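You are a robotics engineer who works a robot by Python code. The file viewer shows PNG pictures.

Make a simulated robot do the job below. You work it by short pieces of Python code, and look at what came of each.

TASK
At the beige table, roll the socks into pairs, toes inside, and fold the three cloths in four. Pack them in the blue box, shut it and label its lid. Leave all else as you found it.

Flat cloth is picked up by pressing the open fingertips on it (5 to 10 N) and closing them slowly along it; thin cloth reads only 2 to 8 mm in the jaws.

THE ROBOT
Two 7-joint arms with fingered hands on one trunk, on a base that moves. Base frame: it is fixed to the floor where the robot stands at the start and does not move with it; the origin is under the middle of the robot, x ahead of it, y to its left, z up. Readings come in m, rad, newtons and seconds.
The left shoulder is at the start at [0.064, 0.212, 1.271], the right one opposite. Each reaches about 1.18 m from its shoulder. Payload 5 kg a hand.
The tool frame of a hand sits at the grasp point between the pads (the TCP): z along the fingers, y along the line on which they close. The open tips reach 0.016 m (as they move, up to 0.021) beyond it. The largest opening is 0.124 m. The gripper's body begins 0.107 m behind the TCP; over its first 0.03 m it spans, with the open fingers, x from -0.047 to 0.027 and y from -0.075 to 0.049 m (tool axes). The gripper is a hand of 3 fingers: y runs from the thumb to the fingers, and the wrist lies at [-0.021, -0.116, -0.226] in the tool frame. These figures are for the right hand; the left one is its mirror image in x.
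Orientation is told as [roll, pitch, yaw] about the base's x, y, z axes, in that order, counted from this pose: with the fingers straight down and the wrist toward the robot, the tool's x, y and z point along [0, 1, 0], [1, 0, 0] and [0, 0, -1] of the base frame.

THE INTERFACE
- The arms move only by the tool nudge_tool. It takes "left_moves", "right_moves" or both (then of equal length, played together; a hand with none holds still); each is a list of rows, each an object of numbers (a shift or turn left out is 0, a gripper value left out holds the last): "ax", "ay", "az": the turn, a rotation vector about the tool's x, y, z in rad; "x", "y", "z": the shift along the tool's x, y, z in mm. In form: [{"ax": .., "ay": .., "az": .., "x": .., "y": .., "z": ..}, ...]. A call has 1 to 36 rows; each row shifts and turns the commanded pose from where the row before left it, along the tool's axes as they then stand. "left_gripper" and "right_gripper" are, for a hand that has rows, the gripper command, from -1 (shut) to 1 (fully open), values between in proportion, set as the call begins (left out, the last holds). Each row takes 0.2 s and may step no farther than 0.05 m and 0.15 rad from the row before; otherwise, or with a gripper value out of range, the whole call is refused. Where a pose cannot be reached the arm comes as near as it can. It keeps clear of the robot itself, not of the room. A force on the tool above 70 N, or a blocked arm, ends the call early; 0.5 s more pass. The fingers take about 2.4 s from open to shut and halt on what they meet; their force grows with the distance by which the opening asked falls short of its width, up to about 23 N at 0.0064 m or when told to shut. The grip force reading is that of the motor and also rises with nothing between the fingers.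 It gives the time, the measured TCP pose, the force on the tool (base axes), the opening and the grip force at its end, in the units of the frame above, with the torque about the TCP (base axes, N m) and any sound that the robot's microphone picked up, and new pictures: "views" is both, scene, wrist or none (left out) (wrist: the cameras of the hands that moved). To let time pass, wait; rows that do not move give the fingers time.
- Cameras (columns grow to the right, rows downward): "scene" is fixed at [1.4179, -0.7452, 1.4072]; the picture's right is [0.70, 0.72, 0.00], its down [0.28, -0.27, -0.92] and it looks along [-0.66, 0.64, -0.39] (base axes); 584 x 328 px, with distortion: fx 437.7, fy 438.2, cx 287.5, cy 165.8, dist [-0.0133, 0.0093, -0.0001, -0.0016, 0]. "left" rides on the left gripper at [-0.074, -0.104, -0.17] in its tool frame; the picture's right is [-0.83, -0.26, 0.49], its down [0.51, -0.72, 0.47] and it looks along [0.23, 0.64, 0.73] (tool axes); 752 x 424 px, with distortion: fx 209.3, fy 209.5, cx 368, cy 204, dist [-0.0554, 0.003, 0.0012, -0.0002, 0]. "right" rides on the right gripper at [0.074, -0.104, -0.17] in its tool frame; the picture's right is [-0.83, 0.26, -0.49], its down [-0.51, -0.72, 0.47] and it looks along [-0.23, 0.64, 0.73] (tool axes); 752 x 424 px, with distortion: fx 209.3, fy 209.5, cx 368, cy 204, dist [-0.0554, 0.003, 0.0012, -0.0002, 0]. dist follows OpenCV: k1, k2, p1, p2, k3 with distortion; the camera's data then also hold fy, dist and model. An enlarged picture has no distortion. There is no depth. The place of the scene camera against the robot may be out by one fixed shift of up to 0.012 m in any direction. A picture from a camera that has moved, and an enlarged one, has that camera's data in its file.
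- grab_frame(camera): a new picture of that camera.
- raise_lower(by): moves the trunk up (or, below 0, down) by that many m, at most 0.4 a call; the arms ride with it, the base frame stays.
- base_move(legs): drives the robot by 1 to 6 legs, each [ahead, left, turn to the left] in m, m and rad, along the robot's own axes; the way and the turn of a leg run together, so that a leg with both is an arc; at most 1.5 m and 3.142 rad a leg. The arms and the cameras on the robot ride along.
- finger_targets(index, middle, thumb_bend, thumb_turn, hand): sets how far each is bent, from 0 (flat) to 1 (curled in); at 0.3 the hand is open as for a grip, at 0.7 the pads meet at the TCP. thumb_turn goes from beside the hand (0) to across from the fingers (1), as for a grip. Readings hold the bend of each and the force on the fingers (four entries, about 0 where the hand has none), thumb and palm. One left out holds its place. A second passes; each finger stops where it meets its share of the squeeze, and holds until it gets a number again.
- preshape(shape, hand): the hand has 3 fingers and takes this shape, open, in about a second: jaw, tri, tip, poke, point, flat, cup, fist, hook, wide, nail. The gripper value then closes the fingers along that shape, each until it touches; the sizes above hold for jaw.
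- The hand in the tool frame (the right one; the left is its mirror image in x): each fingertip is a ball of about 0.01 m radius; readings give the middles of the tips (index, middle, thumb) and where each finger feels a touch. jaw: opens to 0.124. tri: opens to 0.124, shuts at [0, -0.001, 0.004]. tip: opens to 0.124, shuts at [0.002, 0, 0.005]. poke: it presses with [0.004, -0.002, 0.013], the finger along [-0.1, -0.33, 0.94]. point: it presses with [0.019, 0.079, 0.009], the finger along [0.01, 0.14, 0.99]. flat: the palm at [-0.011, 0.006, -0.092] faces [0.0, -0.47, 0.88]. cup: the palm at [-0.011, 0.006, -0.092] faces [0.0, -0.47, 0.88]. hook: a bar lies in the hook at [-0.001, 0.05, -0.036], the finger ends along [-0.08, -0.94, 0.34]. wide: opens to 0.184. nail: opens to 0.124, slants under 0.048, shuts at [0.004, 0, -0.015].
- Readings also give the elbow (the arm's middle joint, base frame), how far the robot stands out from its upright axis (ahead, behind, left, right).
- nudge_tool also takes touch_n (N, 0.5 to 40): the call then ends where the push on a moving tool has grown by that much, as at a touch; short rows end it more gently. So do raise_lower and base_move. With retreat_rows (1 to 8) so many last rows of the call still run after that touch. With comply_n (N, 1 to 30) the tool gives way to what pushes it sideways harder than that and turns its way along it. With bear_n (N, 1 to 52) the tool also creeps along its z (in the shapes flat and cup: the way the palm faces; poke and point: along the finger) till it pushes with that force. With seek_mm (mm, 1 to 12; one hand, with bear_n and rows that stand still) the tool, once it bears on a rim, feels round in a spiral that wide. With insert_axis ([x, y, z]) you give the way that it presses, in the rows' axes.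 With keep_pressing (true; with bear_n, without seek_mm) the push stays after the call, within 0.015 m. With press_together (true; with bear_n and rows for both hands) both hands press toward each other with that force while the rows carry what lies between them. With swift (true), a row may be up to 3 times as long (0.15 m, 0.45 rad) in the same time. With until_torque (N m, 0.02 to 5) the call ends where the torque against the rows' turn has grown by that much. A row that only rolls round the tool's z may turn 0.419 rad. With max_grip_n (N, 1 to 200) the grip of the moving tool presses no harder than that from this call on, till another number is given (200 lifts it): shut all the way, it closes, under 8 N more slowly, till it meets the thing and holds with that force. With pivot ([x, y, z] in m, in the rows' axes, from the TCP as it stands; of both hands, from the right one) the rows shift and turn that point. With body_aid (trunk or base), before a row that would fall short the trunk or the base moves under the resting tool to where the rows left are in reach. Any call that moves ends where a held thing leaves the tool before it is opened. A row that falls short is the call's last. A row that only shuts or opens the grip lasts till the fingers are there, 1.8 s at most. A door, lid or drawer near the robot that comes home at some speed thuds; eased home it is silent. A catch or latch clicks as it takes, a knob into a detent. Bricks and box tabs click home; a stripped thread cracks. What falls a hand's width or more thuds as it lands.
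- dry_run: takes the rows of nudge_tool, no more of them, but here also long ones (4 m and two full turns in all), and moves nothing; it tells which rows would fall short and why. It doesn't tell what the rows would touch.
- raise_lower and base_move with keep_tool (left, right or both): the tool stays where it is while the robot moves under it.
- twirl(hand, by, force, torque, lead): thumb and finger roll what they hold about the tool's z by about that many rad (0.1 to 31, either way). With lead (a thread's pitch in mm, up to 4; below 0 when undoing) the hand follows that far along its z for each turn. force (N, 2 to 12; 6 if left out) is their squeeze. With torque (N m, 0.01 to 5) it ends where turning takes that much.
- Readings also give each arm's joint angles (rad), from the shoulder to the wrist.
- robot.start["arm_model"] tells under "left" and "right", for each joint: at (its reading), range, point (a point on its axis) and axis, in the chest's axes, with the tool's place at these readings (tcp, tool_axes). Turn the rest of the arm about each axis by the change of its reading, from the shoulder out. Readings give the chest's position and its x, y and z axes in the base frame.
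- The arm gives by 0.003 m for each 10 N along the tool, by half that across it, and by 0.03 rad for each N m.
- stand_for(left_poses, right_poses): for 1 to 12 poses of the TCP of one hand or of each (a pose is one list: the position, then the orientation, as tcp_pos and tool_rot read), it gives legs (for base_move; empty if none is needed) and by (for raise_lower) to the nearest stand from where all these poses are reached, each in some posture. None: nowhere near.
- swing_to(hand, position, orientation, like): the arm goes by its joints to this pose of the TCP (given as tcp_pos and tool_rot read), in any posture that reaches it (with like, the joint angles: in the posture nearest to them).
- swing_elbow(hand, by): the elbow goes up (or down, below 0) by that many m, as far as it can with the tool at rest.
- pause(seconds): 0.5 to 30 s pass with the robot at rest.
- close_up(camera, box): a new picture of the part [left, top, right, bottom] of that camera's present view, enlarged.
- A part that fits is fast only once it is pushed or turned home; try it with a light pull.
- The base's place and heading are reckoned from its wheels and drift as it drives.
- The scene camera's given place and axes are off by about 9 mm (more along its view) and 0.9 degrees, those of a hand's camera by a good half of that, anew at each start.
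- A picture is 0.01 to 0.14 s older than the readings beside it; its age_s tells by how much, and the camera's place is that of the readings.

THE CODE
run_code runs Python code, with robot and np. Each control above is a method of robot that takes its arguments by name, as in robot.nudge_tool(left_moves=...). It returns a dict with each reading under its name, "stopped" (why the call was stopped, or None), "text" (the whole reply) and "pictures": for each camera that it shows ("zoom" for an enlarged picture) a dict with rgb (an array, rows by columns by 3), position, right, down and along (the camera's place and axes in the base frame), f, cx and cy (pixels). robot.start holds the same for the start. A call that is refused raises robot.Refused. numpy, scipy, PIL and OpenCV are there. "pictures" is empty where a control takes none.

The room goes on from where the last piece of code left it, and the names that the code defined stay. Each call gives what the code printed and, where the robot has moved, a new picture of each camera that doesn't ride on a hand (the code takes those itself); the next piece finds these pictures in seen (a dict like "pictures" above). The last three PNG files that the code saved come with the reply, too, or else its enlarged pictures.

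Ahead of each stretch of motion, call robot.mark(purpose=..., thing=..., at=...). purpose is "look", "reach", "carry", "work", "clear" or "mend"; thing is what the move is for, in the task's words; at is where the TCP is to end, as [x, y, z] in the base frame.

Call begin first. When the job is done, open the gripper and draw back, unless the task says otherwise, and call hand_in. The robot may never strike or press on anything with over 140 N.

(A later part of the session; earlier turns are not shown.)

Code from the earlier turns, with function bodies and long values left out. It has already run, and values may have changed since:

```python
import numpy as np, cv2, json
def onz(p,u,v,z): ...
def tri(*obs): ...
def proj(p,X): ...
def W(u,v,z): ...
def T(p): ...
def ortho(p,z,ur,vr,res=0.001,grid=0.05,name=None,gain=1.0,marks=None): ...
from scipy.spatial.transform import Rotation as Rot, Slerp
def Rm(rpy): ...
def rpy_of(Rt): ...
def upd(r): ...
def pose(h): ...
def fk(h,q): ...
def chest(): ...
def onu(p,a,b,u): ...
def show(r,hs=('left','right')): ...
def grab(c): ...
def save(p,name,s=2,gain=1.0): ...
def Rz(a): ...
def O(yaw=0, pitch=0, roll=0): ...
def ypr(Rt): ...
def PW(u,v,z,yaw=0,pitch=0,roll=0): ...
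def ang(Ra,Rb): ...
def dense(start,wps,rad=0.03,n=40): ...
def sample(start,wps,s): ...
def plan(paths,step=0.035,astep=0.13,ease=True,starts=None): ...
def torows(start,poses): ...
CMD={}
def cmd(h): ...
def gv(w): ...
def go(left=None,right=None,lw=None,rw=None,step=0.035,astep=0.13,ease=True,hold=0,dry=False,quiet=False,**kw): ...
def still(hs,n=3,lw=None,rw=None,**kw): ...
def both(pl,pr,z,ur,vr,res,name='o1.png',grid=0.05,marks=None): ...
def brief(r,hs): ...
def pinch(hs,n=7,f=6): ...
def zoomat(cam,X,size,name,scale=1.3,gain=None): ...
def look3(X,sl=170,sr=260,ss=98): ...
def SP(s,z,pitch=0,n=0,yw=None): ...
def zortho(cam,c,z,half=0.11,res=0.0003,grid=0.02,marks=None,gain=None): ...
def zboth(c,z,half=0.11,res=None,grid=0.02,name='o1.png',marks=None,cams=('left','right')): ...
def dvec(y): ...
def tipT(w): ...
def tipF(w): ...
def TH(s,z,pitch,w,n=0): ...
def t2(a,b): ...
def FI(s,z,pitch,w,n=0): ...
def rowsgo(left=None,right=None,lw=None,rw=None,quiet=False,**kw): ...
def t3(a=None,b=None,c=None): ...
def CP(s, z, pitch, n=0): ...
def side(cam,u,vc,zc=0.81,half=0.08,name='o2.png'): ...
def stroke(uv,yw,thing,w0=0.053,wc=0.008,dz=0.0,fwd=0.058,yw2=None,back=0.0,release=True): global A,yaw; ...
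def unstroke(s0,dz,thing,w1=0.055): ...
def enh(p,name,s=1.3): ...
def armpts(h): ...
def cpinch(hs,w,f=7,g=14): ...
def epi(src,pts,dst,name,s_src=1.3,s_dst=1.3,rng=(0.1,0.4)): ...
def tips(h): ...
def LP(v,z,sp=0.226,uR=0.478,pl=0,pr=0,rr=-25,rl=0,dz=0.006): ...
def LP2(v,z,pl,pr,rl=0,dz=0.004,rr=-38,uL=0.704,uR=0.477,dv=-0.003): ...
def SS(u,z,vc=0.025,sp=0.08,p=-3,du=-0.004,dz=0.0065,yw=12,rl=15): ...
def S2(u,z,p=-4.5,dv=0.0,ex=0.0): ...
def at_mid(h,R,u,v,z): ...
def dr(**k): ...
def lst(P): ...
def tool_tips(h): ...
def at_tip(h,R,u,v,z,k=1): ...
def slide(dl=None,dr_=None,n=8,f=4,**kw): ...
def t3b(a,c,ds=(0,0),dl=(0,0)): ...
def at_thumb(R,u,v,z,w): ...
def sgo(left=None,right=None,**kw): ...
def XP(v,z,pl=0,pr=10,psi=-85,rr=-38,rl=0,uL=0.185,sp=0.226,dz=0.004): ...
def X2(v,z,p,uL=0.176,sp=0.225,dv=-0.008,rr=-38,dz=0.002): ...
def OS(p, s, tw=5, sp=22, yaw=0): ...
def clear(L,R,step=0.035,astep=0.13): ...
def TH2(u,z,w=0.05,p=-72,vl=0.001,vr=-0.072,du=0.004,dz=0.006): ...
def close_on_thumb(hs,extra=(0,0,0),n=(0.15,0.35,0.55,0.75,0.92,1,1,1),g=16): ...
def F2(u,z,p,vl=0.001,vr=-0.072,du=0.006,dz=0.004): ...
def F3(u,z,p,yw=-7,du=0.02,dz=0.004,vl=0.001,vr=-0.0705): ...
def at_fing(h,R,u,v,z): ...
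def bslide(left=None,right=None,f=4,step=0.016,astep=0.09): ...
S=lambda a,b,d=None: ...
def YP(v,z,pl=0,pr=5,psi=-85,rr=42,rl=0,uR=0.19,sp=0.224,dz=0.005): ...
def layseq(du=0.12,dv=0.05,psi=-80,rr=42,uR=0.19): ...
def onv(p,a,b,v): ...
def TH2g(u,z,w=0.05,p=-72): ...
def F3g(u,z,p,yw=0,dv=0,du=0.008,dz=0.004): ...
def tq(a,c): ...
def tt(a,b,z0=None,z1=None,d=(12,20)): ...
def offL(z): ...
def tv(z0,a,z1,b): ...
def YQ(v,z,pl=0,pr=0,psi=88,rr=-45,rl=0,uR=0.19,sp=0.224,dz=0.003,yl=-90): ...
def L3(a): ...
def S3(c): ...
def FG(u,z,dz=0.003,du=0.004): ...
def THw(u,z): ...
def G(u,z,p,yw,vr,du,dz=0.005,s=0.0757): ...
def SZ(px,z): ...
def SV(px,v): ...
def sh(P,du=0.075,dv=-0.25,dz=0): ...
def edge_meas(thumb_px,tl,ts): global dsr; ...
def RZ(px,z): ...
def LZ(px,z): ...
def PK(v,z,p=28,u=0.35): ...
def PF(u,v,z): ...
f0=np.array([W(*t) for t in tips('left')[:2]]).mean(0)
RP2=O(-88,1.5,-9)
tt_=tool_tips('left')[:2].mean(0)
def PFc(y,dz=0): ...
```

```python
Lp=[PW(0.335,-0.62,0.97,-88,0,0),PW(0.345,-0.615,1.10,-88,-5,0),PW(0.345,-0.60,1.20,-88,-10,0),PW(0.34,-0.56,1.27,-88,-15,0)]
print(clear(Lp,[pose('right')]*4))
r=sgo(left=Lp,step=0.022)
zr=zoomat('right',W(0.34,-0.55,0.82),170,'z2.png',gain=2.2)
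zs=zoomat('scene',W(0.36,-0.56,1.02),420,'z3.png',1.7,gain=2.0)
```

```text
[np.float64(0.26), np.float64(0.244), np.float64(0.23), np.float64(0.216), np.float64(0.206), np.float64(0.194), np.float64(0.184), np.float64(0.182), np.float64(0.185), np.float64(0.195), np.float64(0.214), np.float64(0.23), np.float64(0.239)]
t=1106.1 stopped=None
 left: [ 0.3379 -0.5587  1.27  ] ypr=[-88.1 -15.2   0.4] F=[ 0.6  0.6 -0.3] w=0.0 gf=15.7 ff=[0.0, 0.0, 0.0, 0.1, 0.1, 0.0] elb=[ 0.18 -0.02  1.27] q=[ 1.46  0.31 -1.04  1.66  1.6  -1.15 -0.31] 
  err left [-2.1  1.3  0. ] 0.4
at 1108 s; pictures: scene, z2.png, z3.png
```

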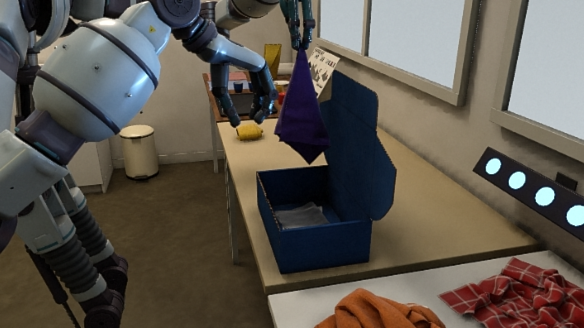

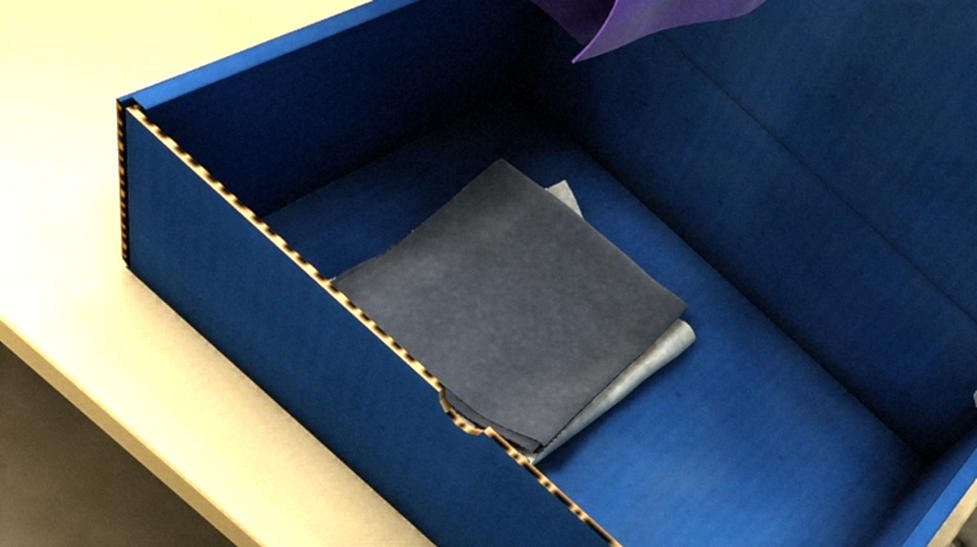

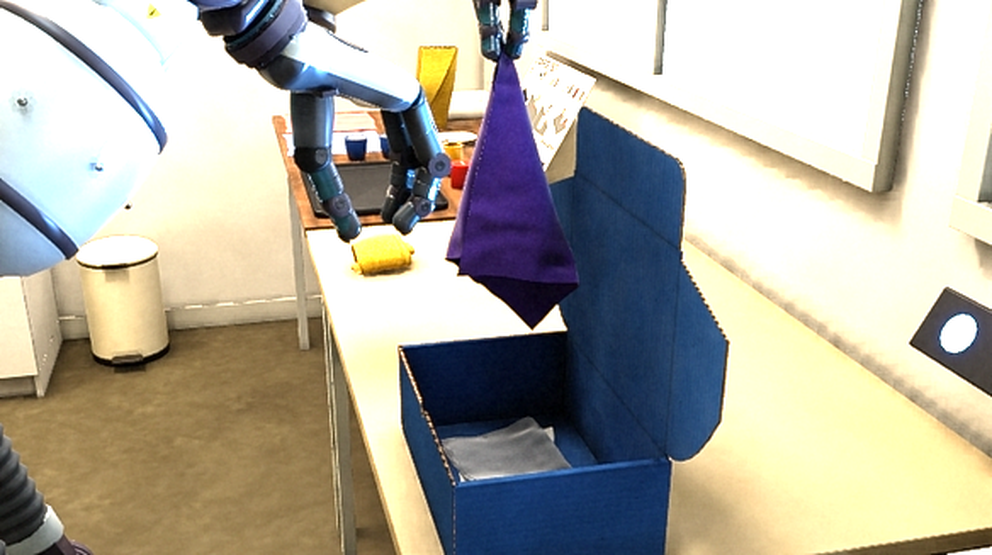

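```python
zl,zr,zs=look3(W(0.33,-0.56,1.10),260,330,200)
```

```text
at 1112 s; pictures: z1.png, z2.png, z3.png
```

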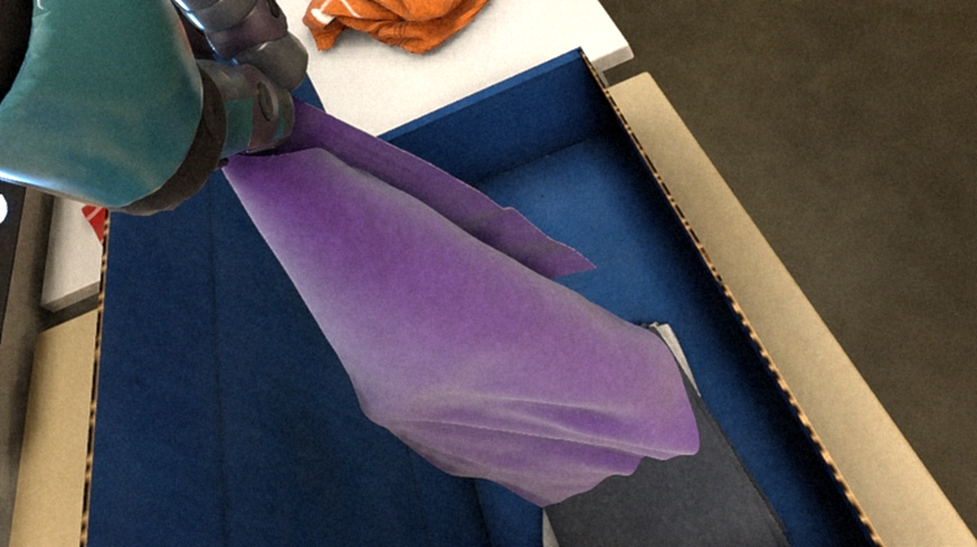

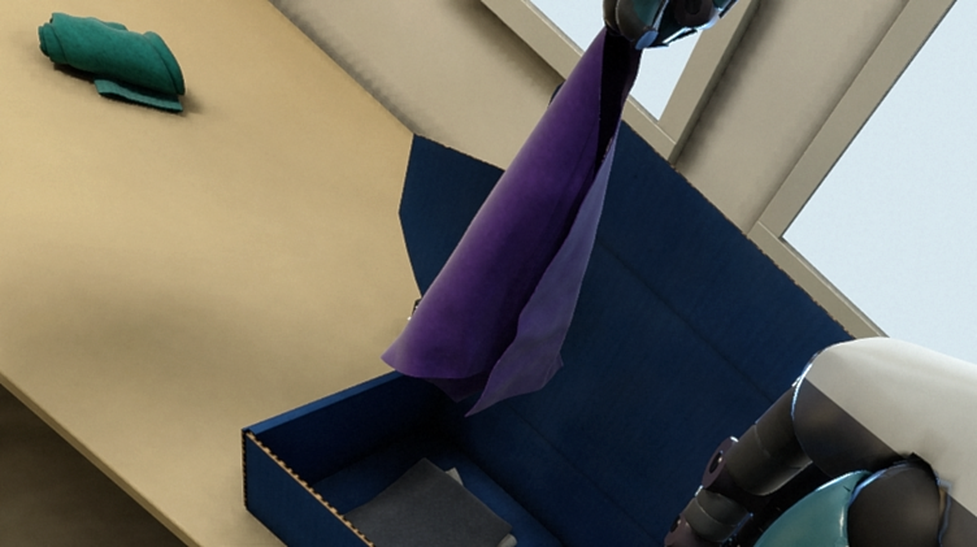

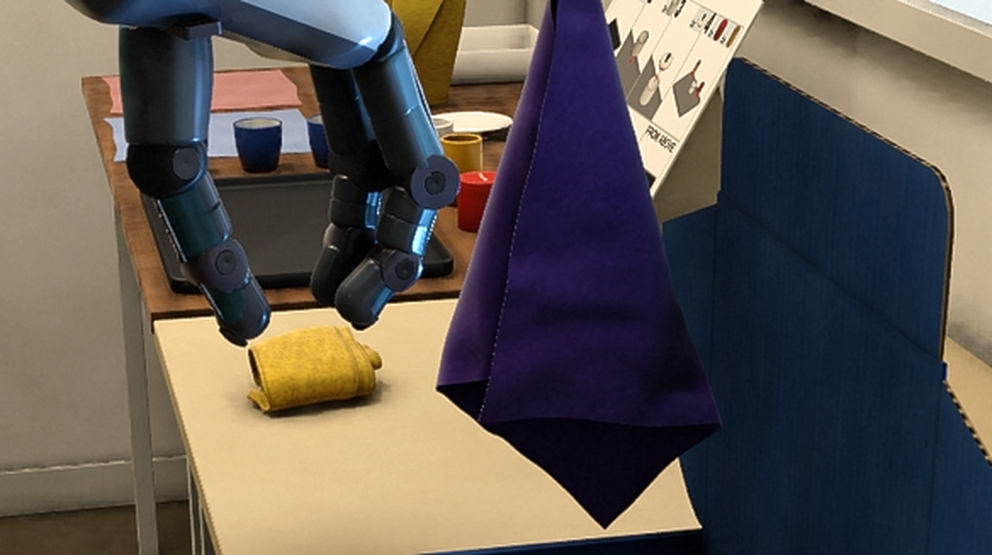

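```python
zf=zoomat('right',pose('right')[0],150,'z2.png',gain=1.5)
print((proj(zf,[W(*t) for t in tips('right')])*1.3).round(0))
print((proj(zs,[W(*t) for t in tips('right')])*1.7).round(0))
dsr=np.array([243,315])-proj(zs,[W(*tips('right')[2])])[0]*1.7; print(dsr)
for nm,a,b,c in [('corner',(597,267),(466,416),(481,424))]:
    print(nm,t2(L3(a),b),t3(None,b,S3(c)),t3(L3(a),None,S3(c)))
epi(zs,[S3((481,424)),S3((489,375)),S3((499,310)),S3((530,421)),S3((600,420)),S3((655,427))],zr,'z1.png',s_src=1.7,rng=(1.0,1.2))
```

```text
[[458. 148.]
 [581. 219.]
 [440. 413.]]
[[283. 307.]
 [308. 323.]
 [193. 333.]]
[ 49.5123 -18.3801]
corner (array([ 0.2905, -0.5783,  1.0316]), [0.001, 0.001]) (array([ 0.2935, -0.5751,  1.0238]), [0.0022, 0.0022]) (array([ 0.2912, -0.5819,  1.0248]), [0.0007, 0.0007])
at 1112 s; pictures: z2.png, z1.png
```

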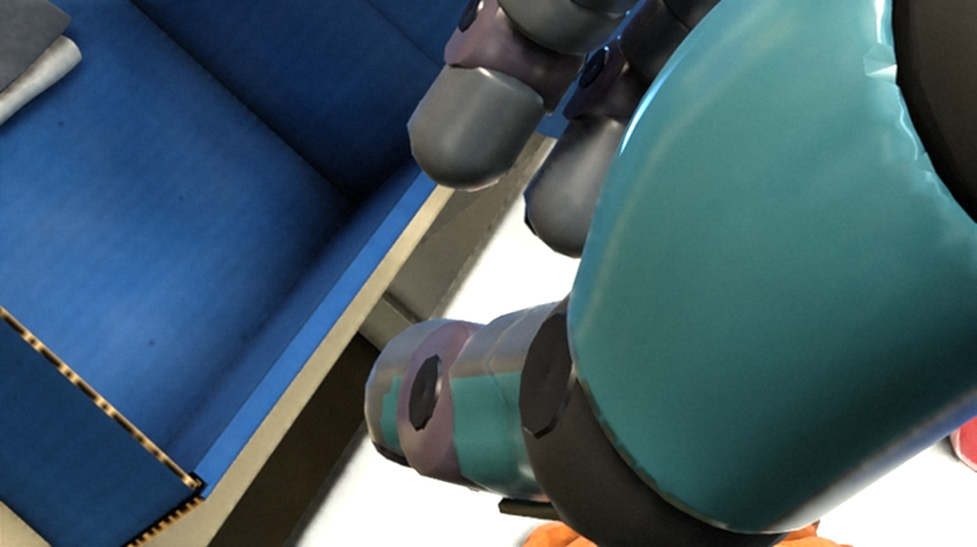

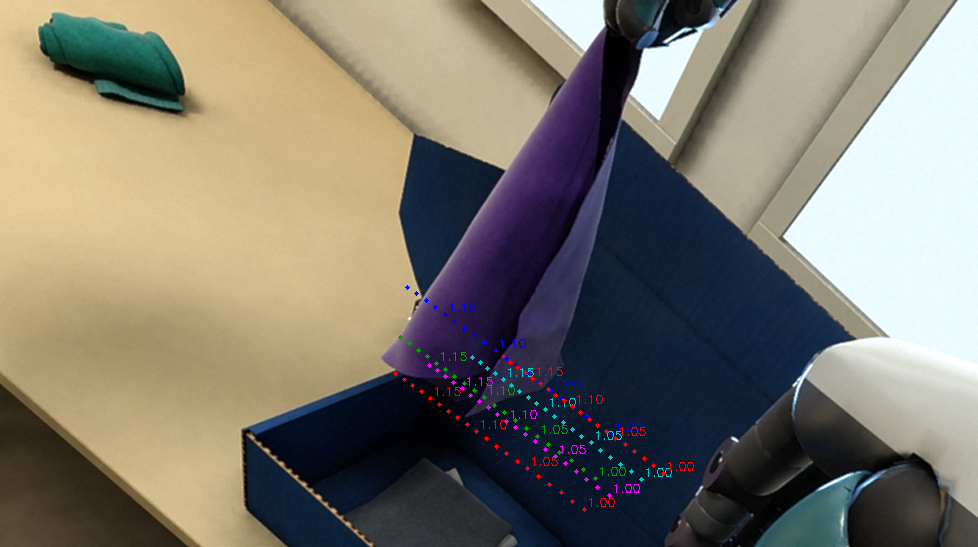

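```python
def offR(z): return np.array([0.3,-3.1])*z['f']/209.3
def R3(b): o=offR(zr)*1.3; return (b[0]-o[0],b[1]-o[1])
Q={}
for nm,b,c in [('c',(466,416),(481,424)),('e1',(480,397),(489,375)),('e2',(502,356),(499,310)),('l1',(487,406),(530,421)),('l2',(522,393),(600,420))]:
    x,e=t3(None,R3(b),S3(c)); Q[nm]=x; print(nm,x.round(4),e)
print(t2(L3((597,267)),R3((466,416))))
e=Q['e1']-Q['c']; l=Q['l1']-Q['c']; print(e/np.linalg.norm(e),l/np.linalg.norm(l))
def RZX(z,x):
    z=np.array(z,float); z/=np.linalg.norm(z); x=np.array(x,float); x-=z*(x@z); x/=np.linalg.norm(x); y=np.cross(z,x)
    return np.c_[W(*x),W(*y),W(*z)]
for z in [(1,-0.2,-0.1),(1,0,-0.1),(1,0.2,-0.1)]:
    Rq=RZX(z,(0.2,0,1)); pc=W(*Q['c'])+Rq@np.array([0.012,0,0.008])
    Rp=[PW(0.175,-0.70,1.11,-25,-20,25),(pc-Rq@np.array([0,0,0.07]),Rq),(pc,Rq)]
    print(z,ypr(Rq),dr(right=Rp)[:200], min(clear([pose('left')]*3,Rp)))
```

```text
c [ 0.291  -0.5787  1.0234] [0.0002, 0.0002]
e1 [ 0.2928 -0.5827  1.049 ] [0.0028, 0.0028]
e2 [ 0.2988 -0.5827  1.083 ] [0.0023, 0.0023]
l1 [ 0.3155 -0.5781  1.0211] [0.0022, 0.0022]
l2 [ 0.3515 -0.5821  1.0194] [0.0027, 0.0027]
(array([ 0.2906, -0.5805,  1.0255]), [0.0016, 0.0016])
[ 0.0695 -0.1553  0.9854] [ 0.9952  0.0247 -0.0951]
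(1, -0.2, -0.1) [-101.1   -2.2   84.4] 21 rows: right hand would fall short: row 4, 5, 6, 7, 8, 9, 10, 11, 12, 13, 14, 15, 16, 17, 18 (row 4: joint 4 at its end (1 is at the shoulder); short by 0.004 m and 0.035 rad; another posture of the 0.239
(1, 0, -0.1) [-90.    0.   84.3] 20 rows: right hand would fall short: row 4, 5, 6, 7, 8, 9, 10, 11, 12, 13, 14, 15, 16, 17 (row 4: joint 4 at its end (1 is at the shoulder); short by 0.005 m and 0.052 rad; another posture of the arm 0.239
(1, 0.2, -0.1) [-78.9   2.2  84.4] 20 rows: right hand would fall short: row 4, 5, 6, 7, 8, 9, 10, 11, 12, 14 (row 4: joint 4 at its end (1 is at the shoulder); short by 0.003 m and 0.035 rad; another posture of the arm reaches the las 0.239
at 1112 s; pictures: scene
```

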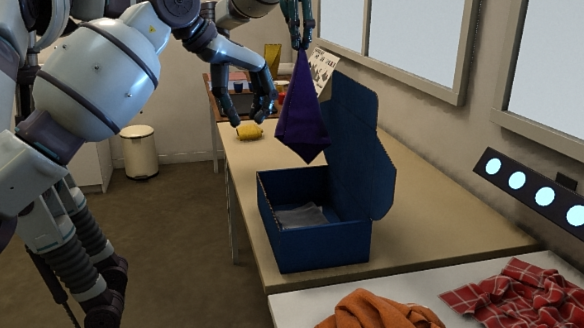

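```python
robot.mark(purpose='mend',thing='purple cloth',at=list(W(0.30,0.0,1.25)))
pl0,Rl0=pose('left'); rel=Rl0.T@(W(*Q['c'])-pl0)
r=upd(robot.base_move(legs=[[-0.075,0.275,0]])); CMD.clear(); brief(r,['left','right'])
LH=PW(0.30,0.0,1.25,-8,-15,0)
dR=Rot.from_euler('z',np.radians(80)).as_matrix()
cpred=LH[0]+dR@(W(*Q['c'])-pl0); print('predicted corner',T(cpred))
Rq=RZX((0.17,1,-0.1),(0.15,0.1,1)); print(ypr(Rq))
Lp=[PW(0.285,-0.15,1.26,-50,-15,0),LH]
Rp=[PW(0.22,-0.34,1.09,5,-5,40),(cpred+Rq@np.array([0.012,0,-0.085]),Rq)]
print(dr(left=Lp+[LH],right=Rp+[(cpred+Rq@np.array([0.012,0,0.008]),Rq)]),min(clear(Lp,Rp)),T(Rp[-1][0]),T(Rp[-1][0]+Rq@np.array([-0.021,-0.116,-0.226])))
```

```text
t=1114.7 stopped=None
 left: [ 0.2633 -0.2933  1.2696] ypr=[-88.4 -15.1   0.3] F=[ 0.4  0.1 -0.3] w=0.0 gf=16.0 ff=[0.0, 0.0, 0.0, 0.0, 0.0, 0.0] elb=[0.11 0.24 1.27] q=[ 1.46  0.31 -1.04  1.65  1.6  -1.15 -0.31]
 right: [ 0.1019 -0.4845  1.1504] ypr=[14.8 -4.7  0.3] F=[-1.3 -0.3 -3.1] w=0.0211 gf=0.1 ff=[0.0, 0.0, 0.0, 0.0, 0.1, 0.0] elb=[-0.34 -0.68  1.09] q=[ 0.05  0.92  0.48  2.39  1.13 -1.54  0.21] 
predicted corner [ 0.3116 -0.0497  1.0034]
[-10.4   7.4  84.3]
16 rows: every row is in reach 0.237 [ 0.2991 -0.1322  1.0236] [ 0.1452 -0.3347  1.0399]
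at 1115 s; pictures: scene
```

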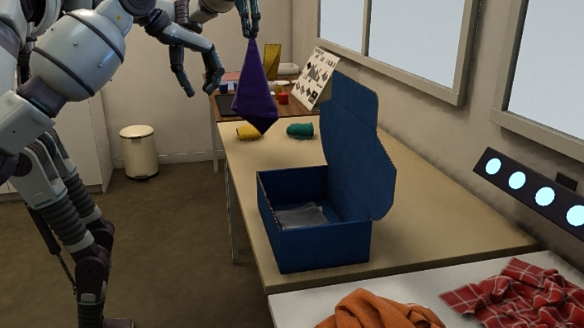

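```python
r=sgo(left=Lp,right=Rp,rw=0.028,step=0.025,astep=0.09)
upd(robot.pause(seconds=3))
zl=zoomat('left',cpred,150,'z1.png',gain=1.6)
zr=zoomat('right',cpred,200,'z2.png',gain=1.5)
zs=zoomat('scene',cpred+np.array([0,0,0.03]),110,'z3.png',1.7,gain=2.0)
```

```text
t=1121.7 stopped=None
 left: [0.2994 0.0019 1.2498] ypr=[ -8.2 -15.2   0.1] F=[1.  0.6 0.4] w=0.0 gf=15.6 ff=[0.0, 0.1, 0.0, 0.0, 0.0, 0.1] elb=[0.01 0.44 1.28] q=[ 1.4   0.77 -1.05  2.18  0.72 -1.53  1.06]
 right: [ 0.2982 -0.1306  1.0238] ypr=[-10.3   7.3  84.2] F=[-1.8 -3.  -5.1] w=0.0259 gf=0.0 ff=[0.0, 0.1, 0.1, 0.0, 0.0, 0.1] elb=[-0.27 -0.39  0.91] q=[ 0.22  0.21 -0.09  1.9   1.13 -0.8   0.79] 
  err left [-0.6  1.9 -0.2] 0.3
  err right [-0.9  1.5  0.2] 0.2
at 1126 s; pictures: scene, z1.png, z2.png, z3.png
```

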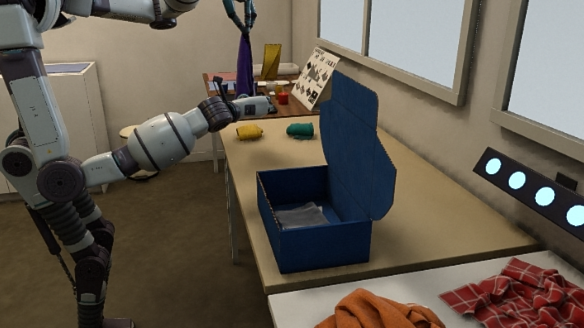

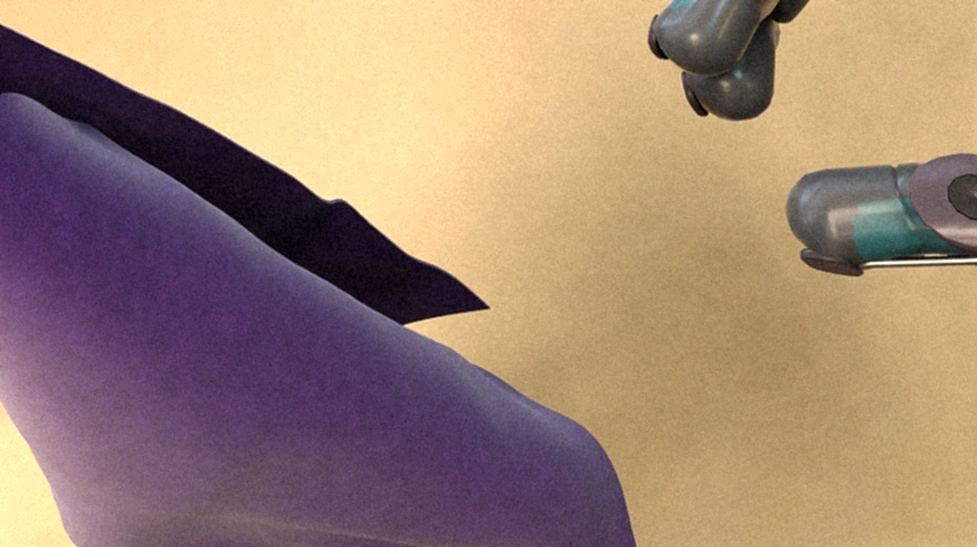

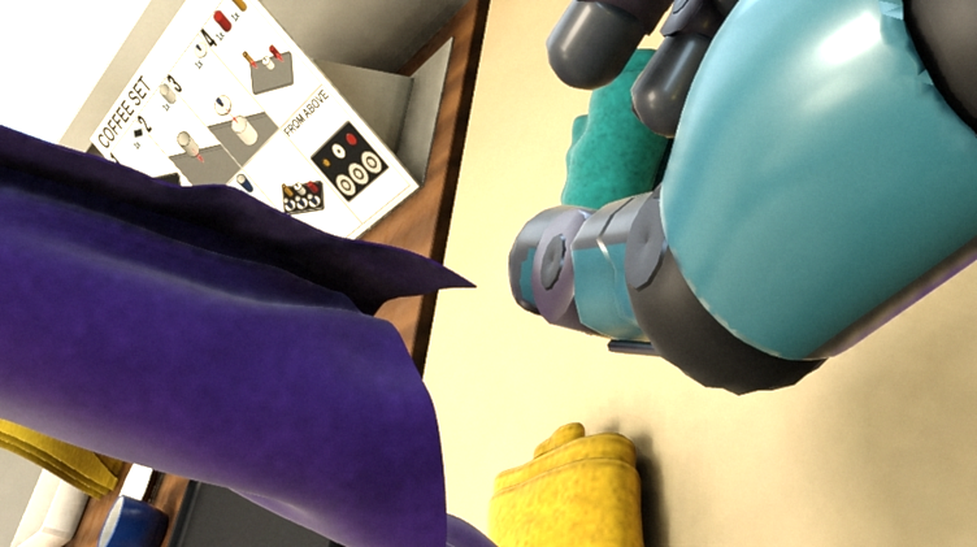

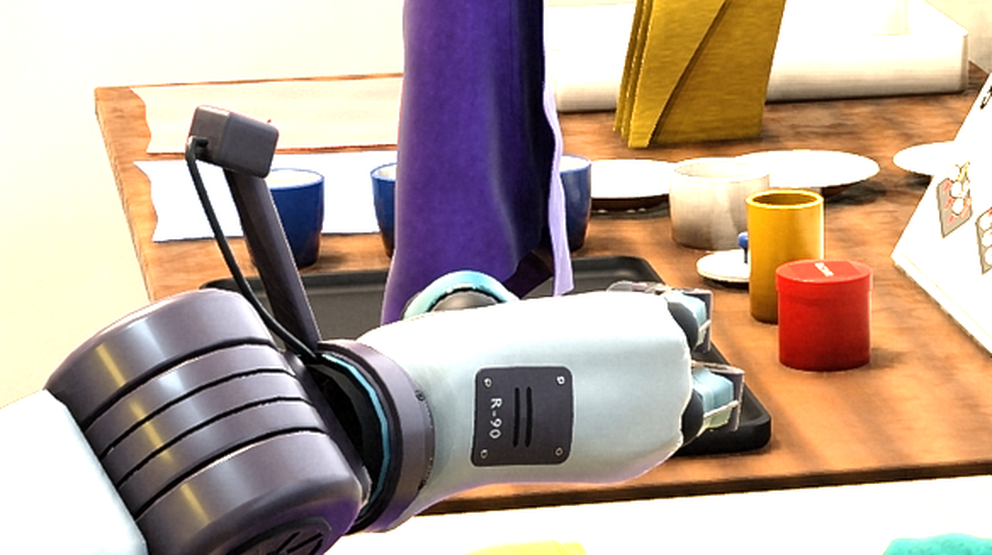

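```python
tp=[W(*t) for t in tips('right')]
pL=proj(zl,tp)*1.3; pR=proj(zr,tp)*1.3; print(pL.round(0),(pR+offR(zr)*1.3).round(0))
dl=(np.array([[700,32],[733,82],[830,210]])-pL); print(dl)
dl=dl.mean(0)
p,Rr=pose('right')
def TQ(a,b):
    x,e=t2((a[0]-dl[0],a[1]-dl[1]),R3(b)); return x,e,(Rr.T@(W(*x)-p)).round(4)
cq=TQ((490,308),(477,286)); print(cq)
print(TQ((435,265),(430,259)),TQ((340,200),(215,185)),TQ((420,319),(415,295)))
```

```text
[[675.  30.]
 [704.  78.]
 [804. 201.]] [[597.  44.]
 [684.  93.]
 [570. 255.]]
[[24.6104  1.9877]
 [28.7749  4.4693]
 [25.5536  9.4033]]
(array([ 0.3045, -0.0414,  1.0033]), [0.0009, 0.0009], array([-0.0125, -0.0071,  0.0906]))
(array([ 0.3127, -0.0353,  1.0165]), [0.0014, 0.0014], array([ 0.0022, -0.0018,  0.0966])) (array([ 0.3121, -0.0281,  1.0772]), [0.0011, 0.0011], array([ 0.0625, -0.0114,  0.0975])) (array([ 0.3058, -0.024 ,  1.0135]), [0.0001, 0.0001], array([-0.001 , -0.0102,  0.1069]))
at 1126 s; pictures: none, as the robot has not moved
```

```python
tg=p+Rr@np.array([0.001,-0.002,0.102])
sgo(right=[(p+Rr@np.array([0.001,-0.002,0.06]),Rr),(tg,Rr)],step=[0.02,0.012],hold=1)
zl=zoomat('left',tg,100,'z1.png',gain=2.0)
zr=zoomat('right',tg,110,'z2.png',gain=2.0)
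```

```text
t=1127.8 stopped=None
 right: [ 0.3127 -0.0304  1.0154] ypr=[-10.3   7.2  84.2] F=[-1.9 -3.2 -5. ] w=0.0259 gf=0.0 ff=[0.0, 0.1, 0.0, 0.0, 0.0, 0.0] elb=[-0.24 -0.39  0.91] q=[ 0.3   0.22 -0.32  1.85  0.93 -0.62  0.99] 
  err right [-0.6 -0.3  0.5] 0.1
at 1128 s; pictures: scene, z1.png, z2.png
```

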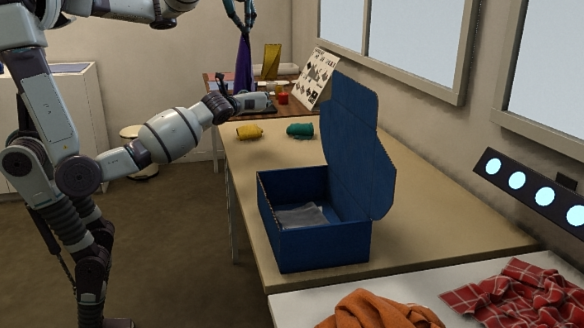

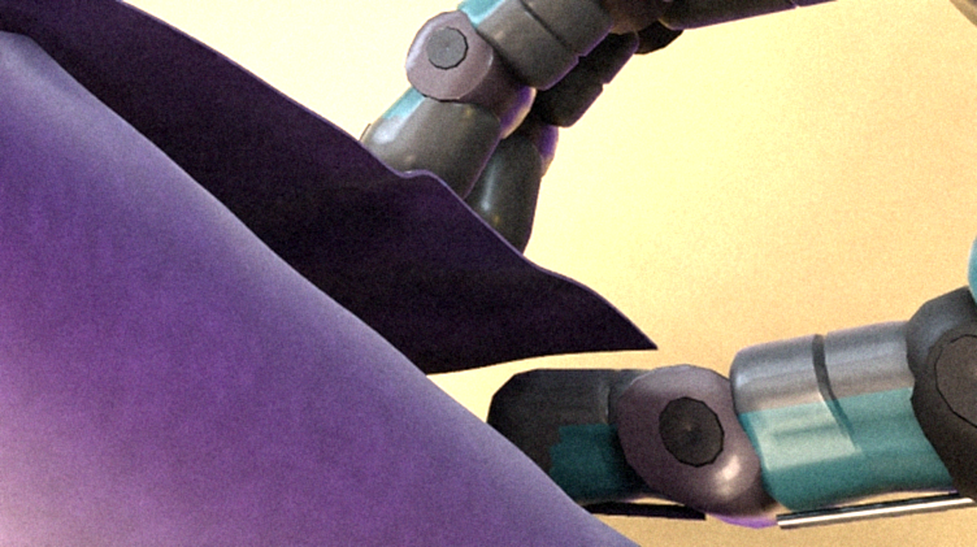

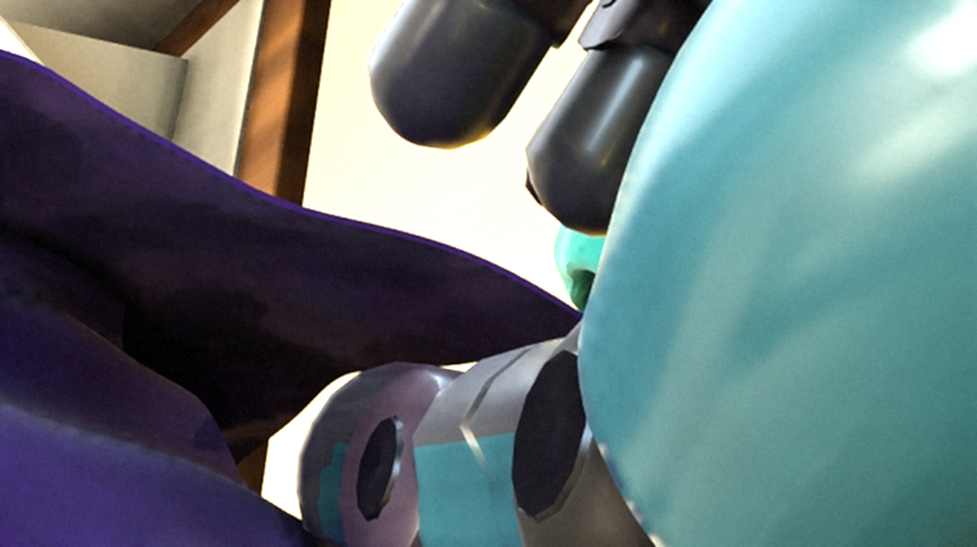

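```python
still(['right'],7,rw=0.0,max_grip_n=16)
zl=zoomat('left',tg,100,'z1.png',gain=2.0)
def YM(v,z,pl=3,pr=0,psi=82,rl=-50,rr=0,uL=0.19,sp=0.224,dz=0.005,yr=90): return PW(uL,v,z+dz,psi,pl,rl),PW(uL+sp,v,z,yr,pr,rr)
L,R=YM(0.025,1.045,uL=0.195,sp=0.216)
Lp=[PW(0.272,0.012,1.20,20,-8,-12),PW(0.232,0.025,1.125,48,0,-30),L]
Rp=[PW(0.365,-0.03,1.02,25,10,62),PW(0.40,-0.005,1.03,55,5,35),R]
sq=[YM(0.04,1.02),YM(0.028,0.99),YM(-0.03,0.985),YM(-0.135,0.90),YM(-0.06,0.872,pl=19,pr=19),YM(0.005,0.812,pl=30,pr=30,psi=90,uL=0.18)]
print(dr(left=Lp,right=Rp)); print(dr(left=Lp+[s[0] for s in sq],right=Rp+[s[1] for s in sq])); print(min(clear(Lp,Rp)),min(clear(Lp+[s[0] for s in sq],Rp+[s[1] for s in sq])))
pl,st=plan({'left':Lp,'right':Rp})
print([round(float(np.linalg.norm(a[0]-b[0])),3) for a,b in zip(pl['left'],pl['right'])], np.linalg.norm(pose('left')[0]-pose('right')[0]))
```

```text
t=1130.7 stopped=None
 right: [ 0.3125 -0.0305  1.0149] ypr=[-10.3   7.2  84.2] F=[-1.9 -2.7 -4.9] w=0.0 gf=16.3 ff=[0.0, 0.1, 0.0, 0.1, 0.1, 0.0] elb=[-0.24 -0.39  0.91] q=[ 0.3   0.22 -0.32  1.85  0.93 -0.62  0.99] 
20 rows: every row is in reach
32 rows: every row is in reach
0.187 0.187
[0.234, 0.227, 0.221, 0.215, 0.211, 0.208, 0.204, 0.198, 0.194, 0.192, 0.192, 0.194, 0.195, 0.195, 0.196, 0.199, 0.203, 0.207, 0.213, 0.216] 0.23800506297135787
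at 1132 s; pictures: scene, z1.png
```

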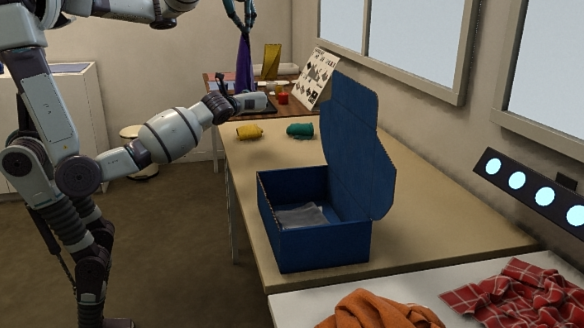

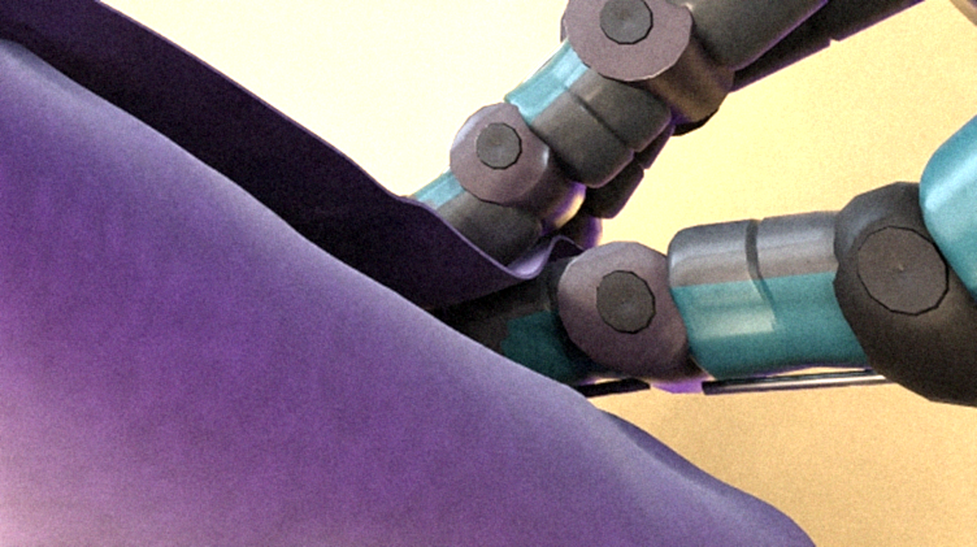

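```python
L,R=YM(0.025,1.05,uL=0.188,sp=0.229,rl=-55)
Lp[-1]=L; Rp[-1]=R
robot.mark(purpose='mend',thing='purple cloth',at=list(L[0]))
sgo(left=Lp,right=Rp,step=0.025,astep=0.11,hold=2)
zl,zr,zs=look3(W(0.30,0.025,0.93),420,420,150)
```

```text
t=1139.0 stopped=None
 left: [0.1881 0.0253 1.0553] ypr=[ 81.8   2.9 -54.9] F=[ 5.3 -0.4  0.6] w=0.0 gf=16.1 ff=[0.0, 0.0, 0.0, 0.0, 0.0, 0.0] elb=[-0.22  0.25  0.92] q=[ 0.35  0.31 -0.75  2.35 -0.71 -1.91  2.2 ]
 right: [0.417  0.0255 1.0488] ypr=[90.2  0.   0. ] F=[-4.5  1.9 -3.4] w=0.0 gf=16.0 ff=[0.1, 0.1, 0.0, 0.0, 0.1, 0.0] elb=[ 0.09 -0.34  1.17] q=[ 1.24  0.16 -0.86  1.13  1.34 -1.43 -0.86] 
  err left [0.1 0.3 0.3] 0.3
  err right [-0.   0.5 -1.2] 0.2
at 1139 s; pictures: scene, z1.png, z2.png, z3.png
```

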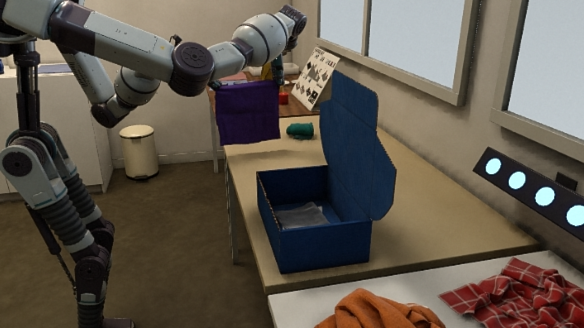

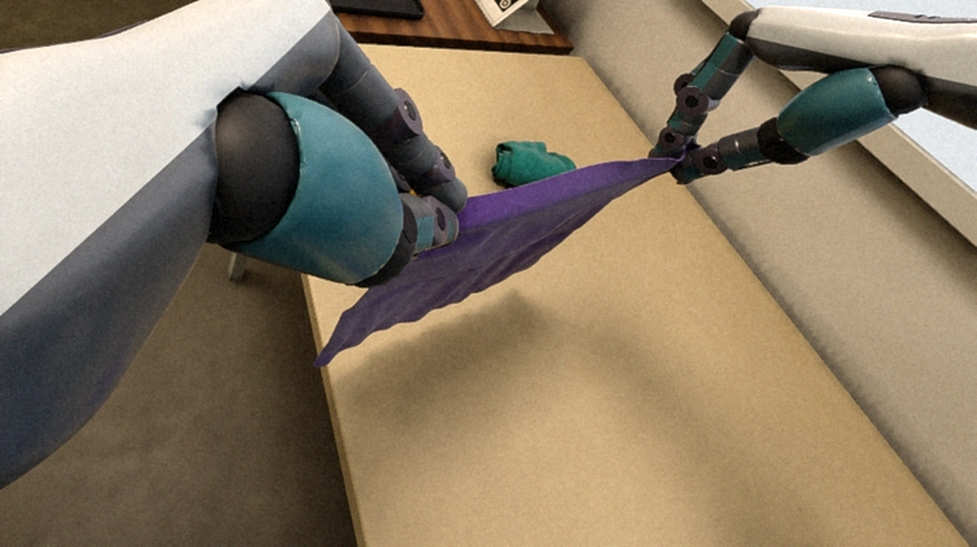

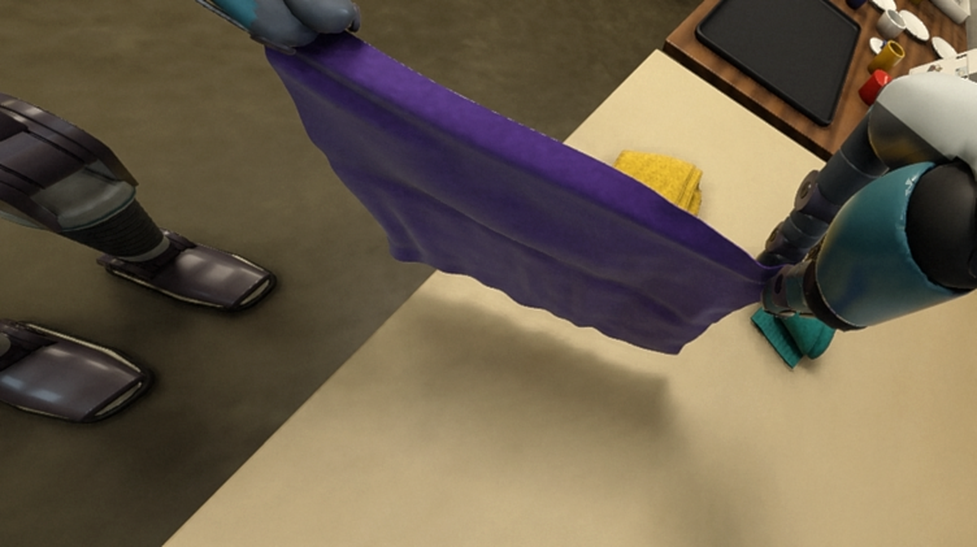

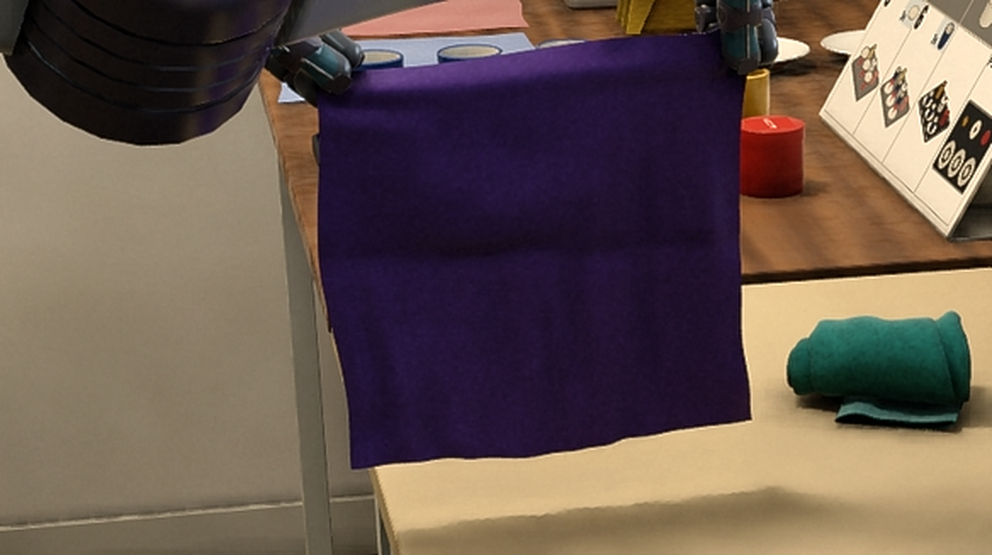

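```python
import inspect
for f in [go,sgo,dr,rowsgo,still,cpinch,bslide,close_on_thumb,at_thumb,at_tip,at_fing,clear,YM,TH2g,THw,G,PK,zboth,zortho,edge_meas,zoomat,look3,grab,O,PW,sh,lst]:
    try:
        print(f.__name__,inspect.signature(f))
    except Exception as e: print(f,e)
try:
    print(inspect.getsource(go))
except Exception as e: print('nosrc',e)
brief()
```

```text
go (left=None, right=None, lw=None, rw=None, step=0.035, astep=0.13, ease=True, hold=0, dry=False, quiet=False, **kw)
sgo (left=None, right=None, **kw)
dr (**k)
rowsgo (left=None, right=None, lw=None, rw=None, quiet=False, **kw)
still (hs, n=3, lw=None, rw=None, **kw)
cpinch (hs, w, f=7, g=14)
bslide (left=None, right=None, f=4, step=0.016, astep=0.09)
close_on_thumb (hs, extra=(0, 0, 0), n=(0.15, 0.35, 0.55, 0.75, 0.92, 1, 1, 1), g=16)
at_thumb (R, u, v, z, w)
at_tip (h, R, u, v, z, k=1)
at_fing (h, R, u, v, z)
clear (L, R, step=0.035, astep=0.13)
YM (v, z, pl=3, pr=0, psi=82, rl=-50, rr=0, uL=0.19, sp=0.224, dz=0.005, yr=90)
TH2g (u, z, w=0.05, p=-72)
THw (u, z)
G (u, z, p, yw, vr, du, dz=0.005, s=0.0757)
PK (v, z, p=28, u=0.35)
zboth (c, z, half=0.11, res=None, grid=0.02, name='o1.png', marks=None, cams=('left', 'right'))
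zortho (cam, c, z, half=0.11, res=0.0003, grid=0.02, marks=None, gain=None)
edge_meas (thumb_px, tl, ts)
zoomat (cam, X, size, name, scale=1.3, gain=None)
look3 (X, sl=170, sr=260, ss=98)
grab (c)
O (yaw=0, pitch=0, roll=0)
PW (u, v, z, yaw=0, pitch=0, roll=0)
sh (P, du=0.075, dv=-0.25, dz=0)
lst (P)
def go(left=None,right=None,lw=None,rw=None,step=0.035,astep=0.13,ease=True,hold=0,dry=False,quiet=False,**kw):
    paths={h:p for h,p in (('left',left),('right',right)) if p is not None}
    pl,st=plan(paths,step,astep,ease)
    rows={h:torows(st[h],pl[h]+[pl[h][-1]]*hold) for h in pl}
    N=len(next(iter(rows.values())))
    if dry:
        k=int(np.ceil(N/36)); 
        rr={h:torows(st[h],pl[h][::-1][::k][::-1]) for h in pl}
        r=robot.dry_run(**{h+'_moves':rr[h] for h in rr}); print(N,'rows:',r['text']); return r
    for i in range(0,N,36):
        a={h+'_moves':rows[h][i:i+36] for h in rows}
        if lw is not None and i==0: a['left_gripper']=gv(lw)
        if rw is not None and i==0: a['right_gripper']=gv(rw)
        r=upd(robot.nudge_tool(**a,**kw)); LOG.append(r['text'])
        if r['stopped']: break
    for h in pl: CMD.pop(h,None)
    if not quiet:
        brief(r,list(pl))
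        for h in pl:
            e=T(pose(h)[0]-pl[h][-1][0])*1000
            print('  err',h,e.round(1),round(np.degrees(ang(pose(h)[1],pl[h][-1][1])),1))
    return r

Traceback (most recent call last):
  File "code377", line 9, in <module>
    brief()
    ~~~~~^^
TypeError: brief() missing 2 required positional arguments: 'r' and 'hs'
at 1139 s; pictures: none, as the robot has not moved
```

```python
from PIL import Image
for c in ['scene','left','right']:
    p=robot.grab_frame(camera=c)['pictures'][c]
    Image.fromarray(p['rgb']).resize((int(p['rgb'].shape[1]*1.6),int(p['rgb'].shape[0]*1.6)),Image.LANCZOS).save(f'c_{c}.png')
for h in ['left','right']: print(h,T(pose(h)[0]).round(4))
```

```text
left [0.1881 0.0253 1.0553]
right [0.417  0.0255 1.0488]
at 1139 s; pictures: c_scene.png, c_left.png, c_right.png
```

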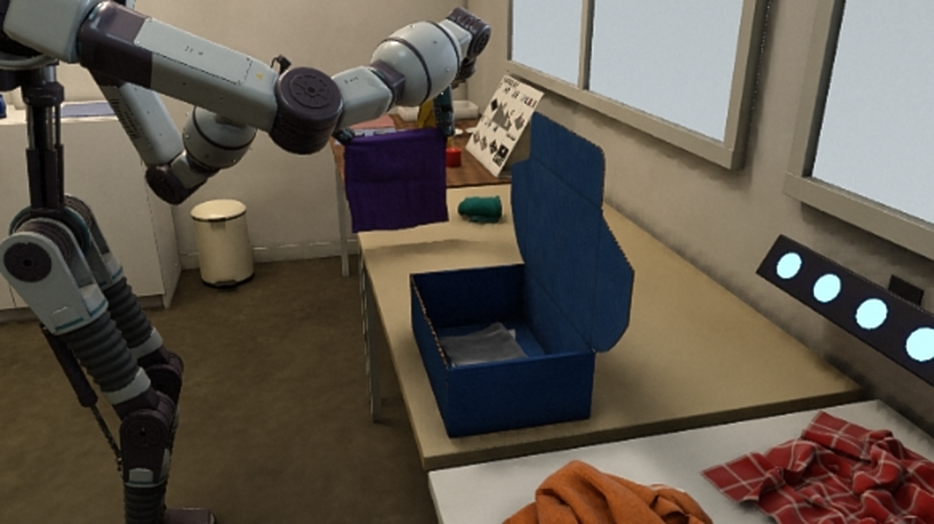

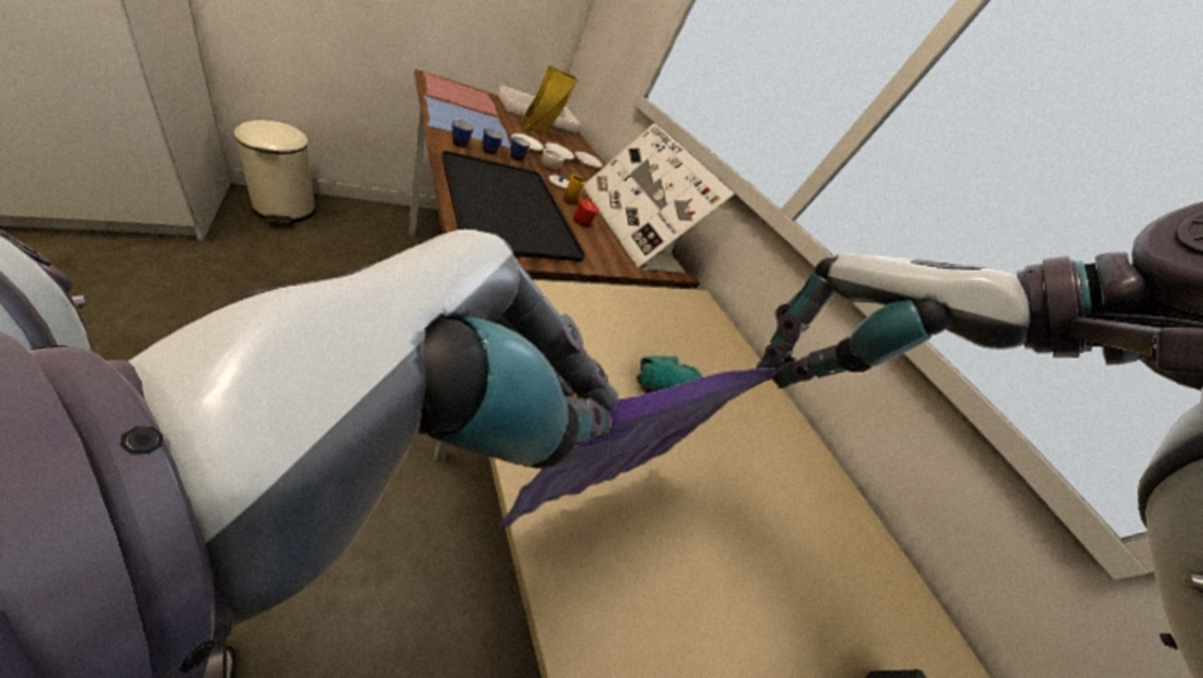

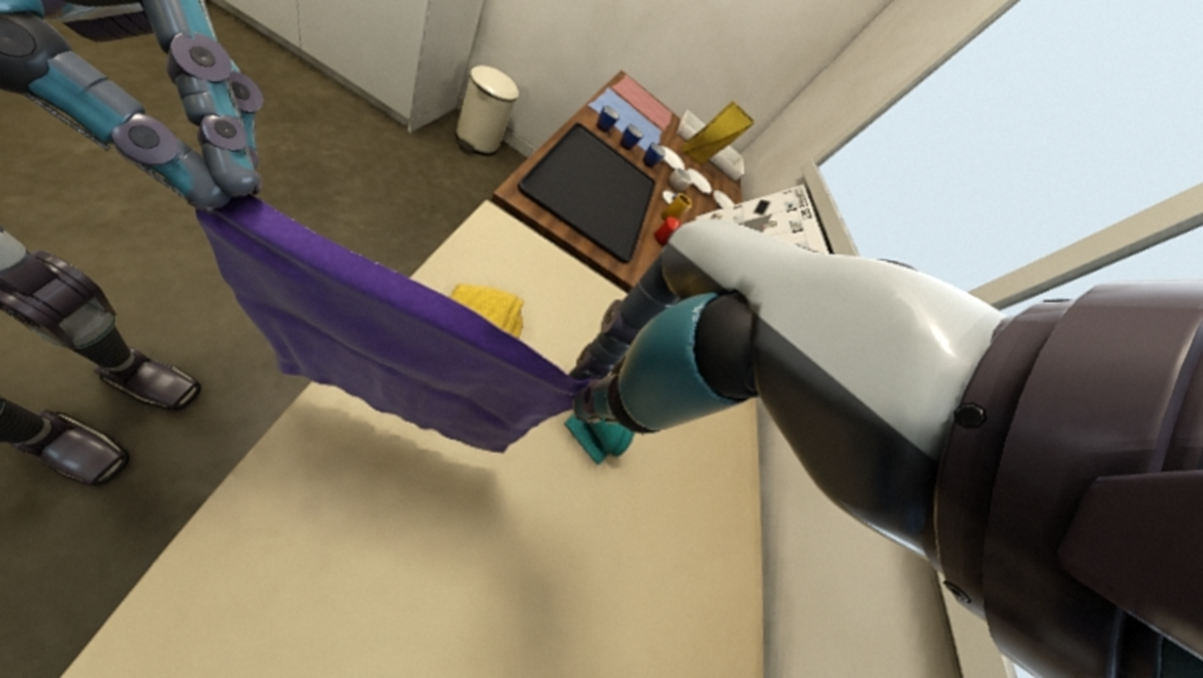

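```python
zl,zr,zs=look3(W(0.30,0.025,0.98),sl=260,sr=330,ss=130)
```

```text
at 1139 s; pictures: z1.png, z2.png, z3.png
```

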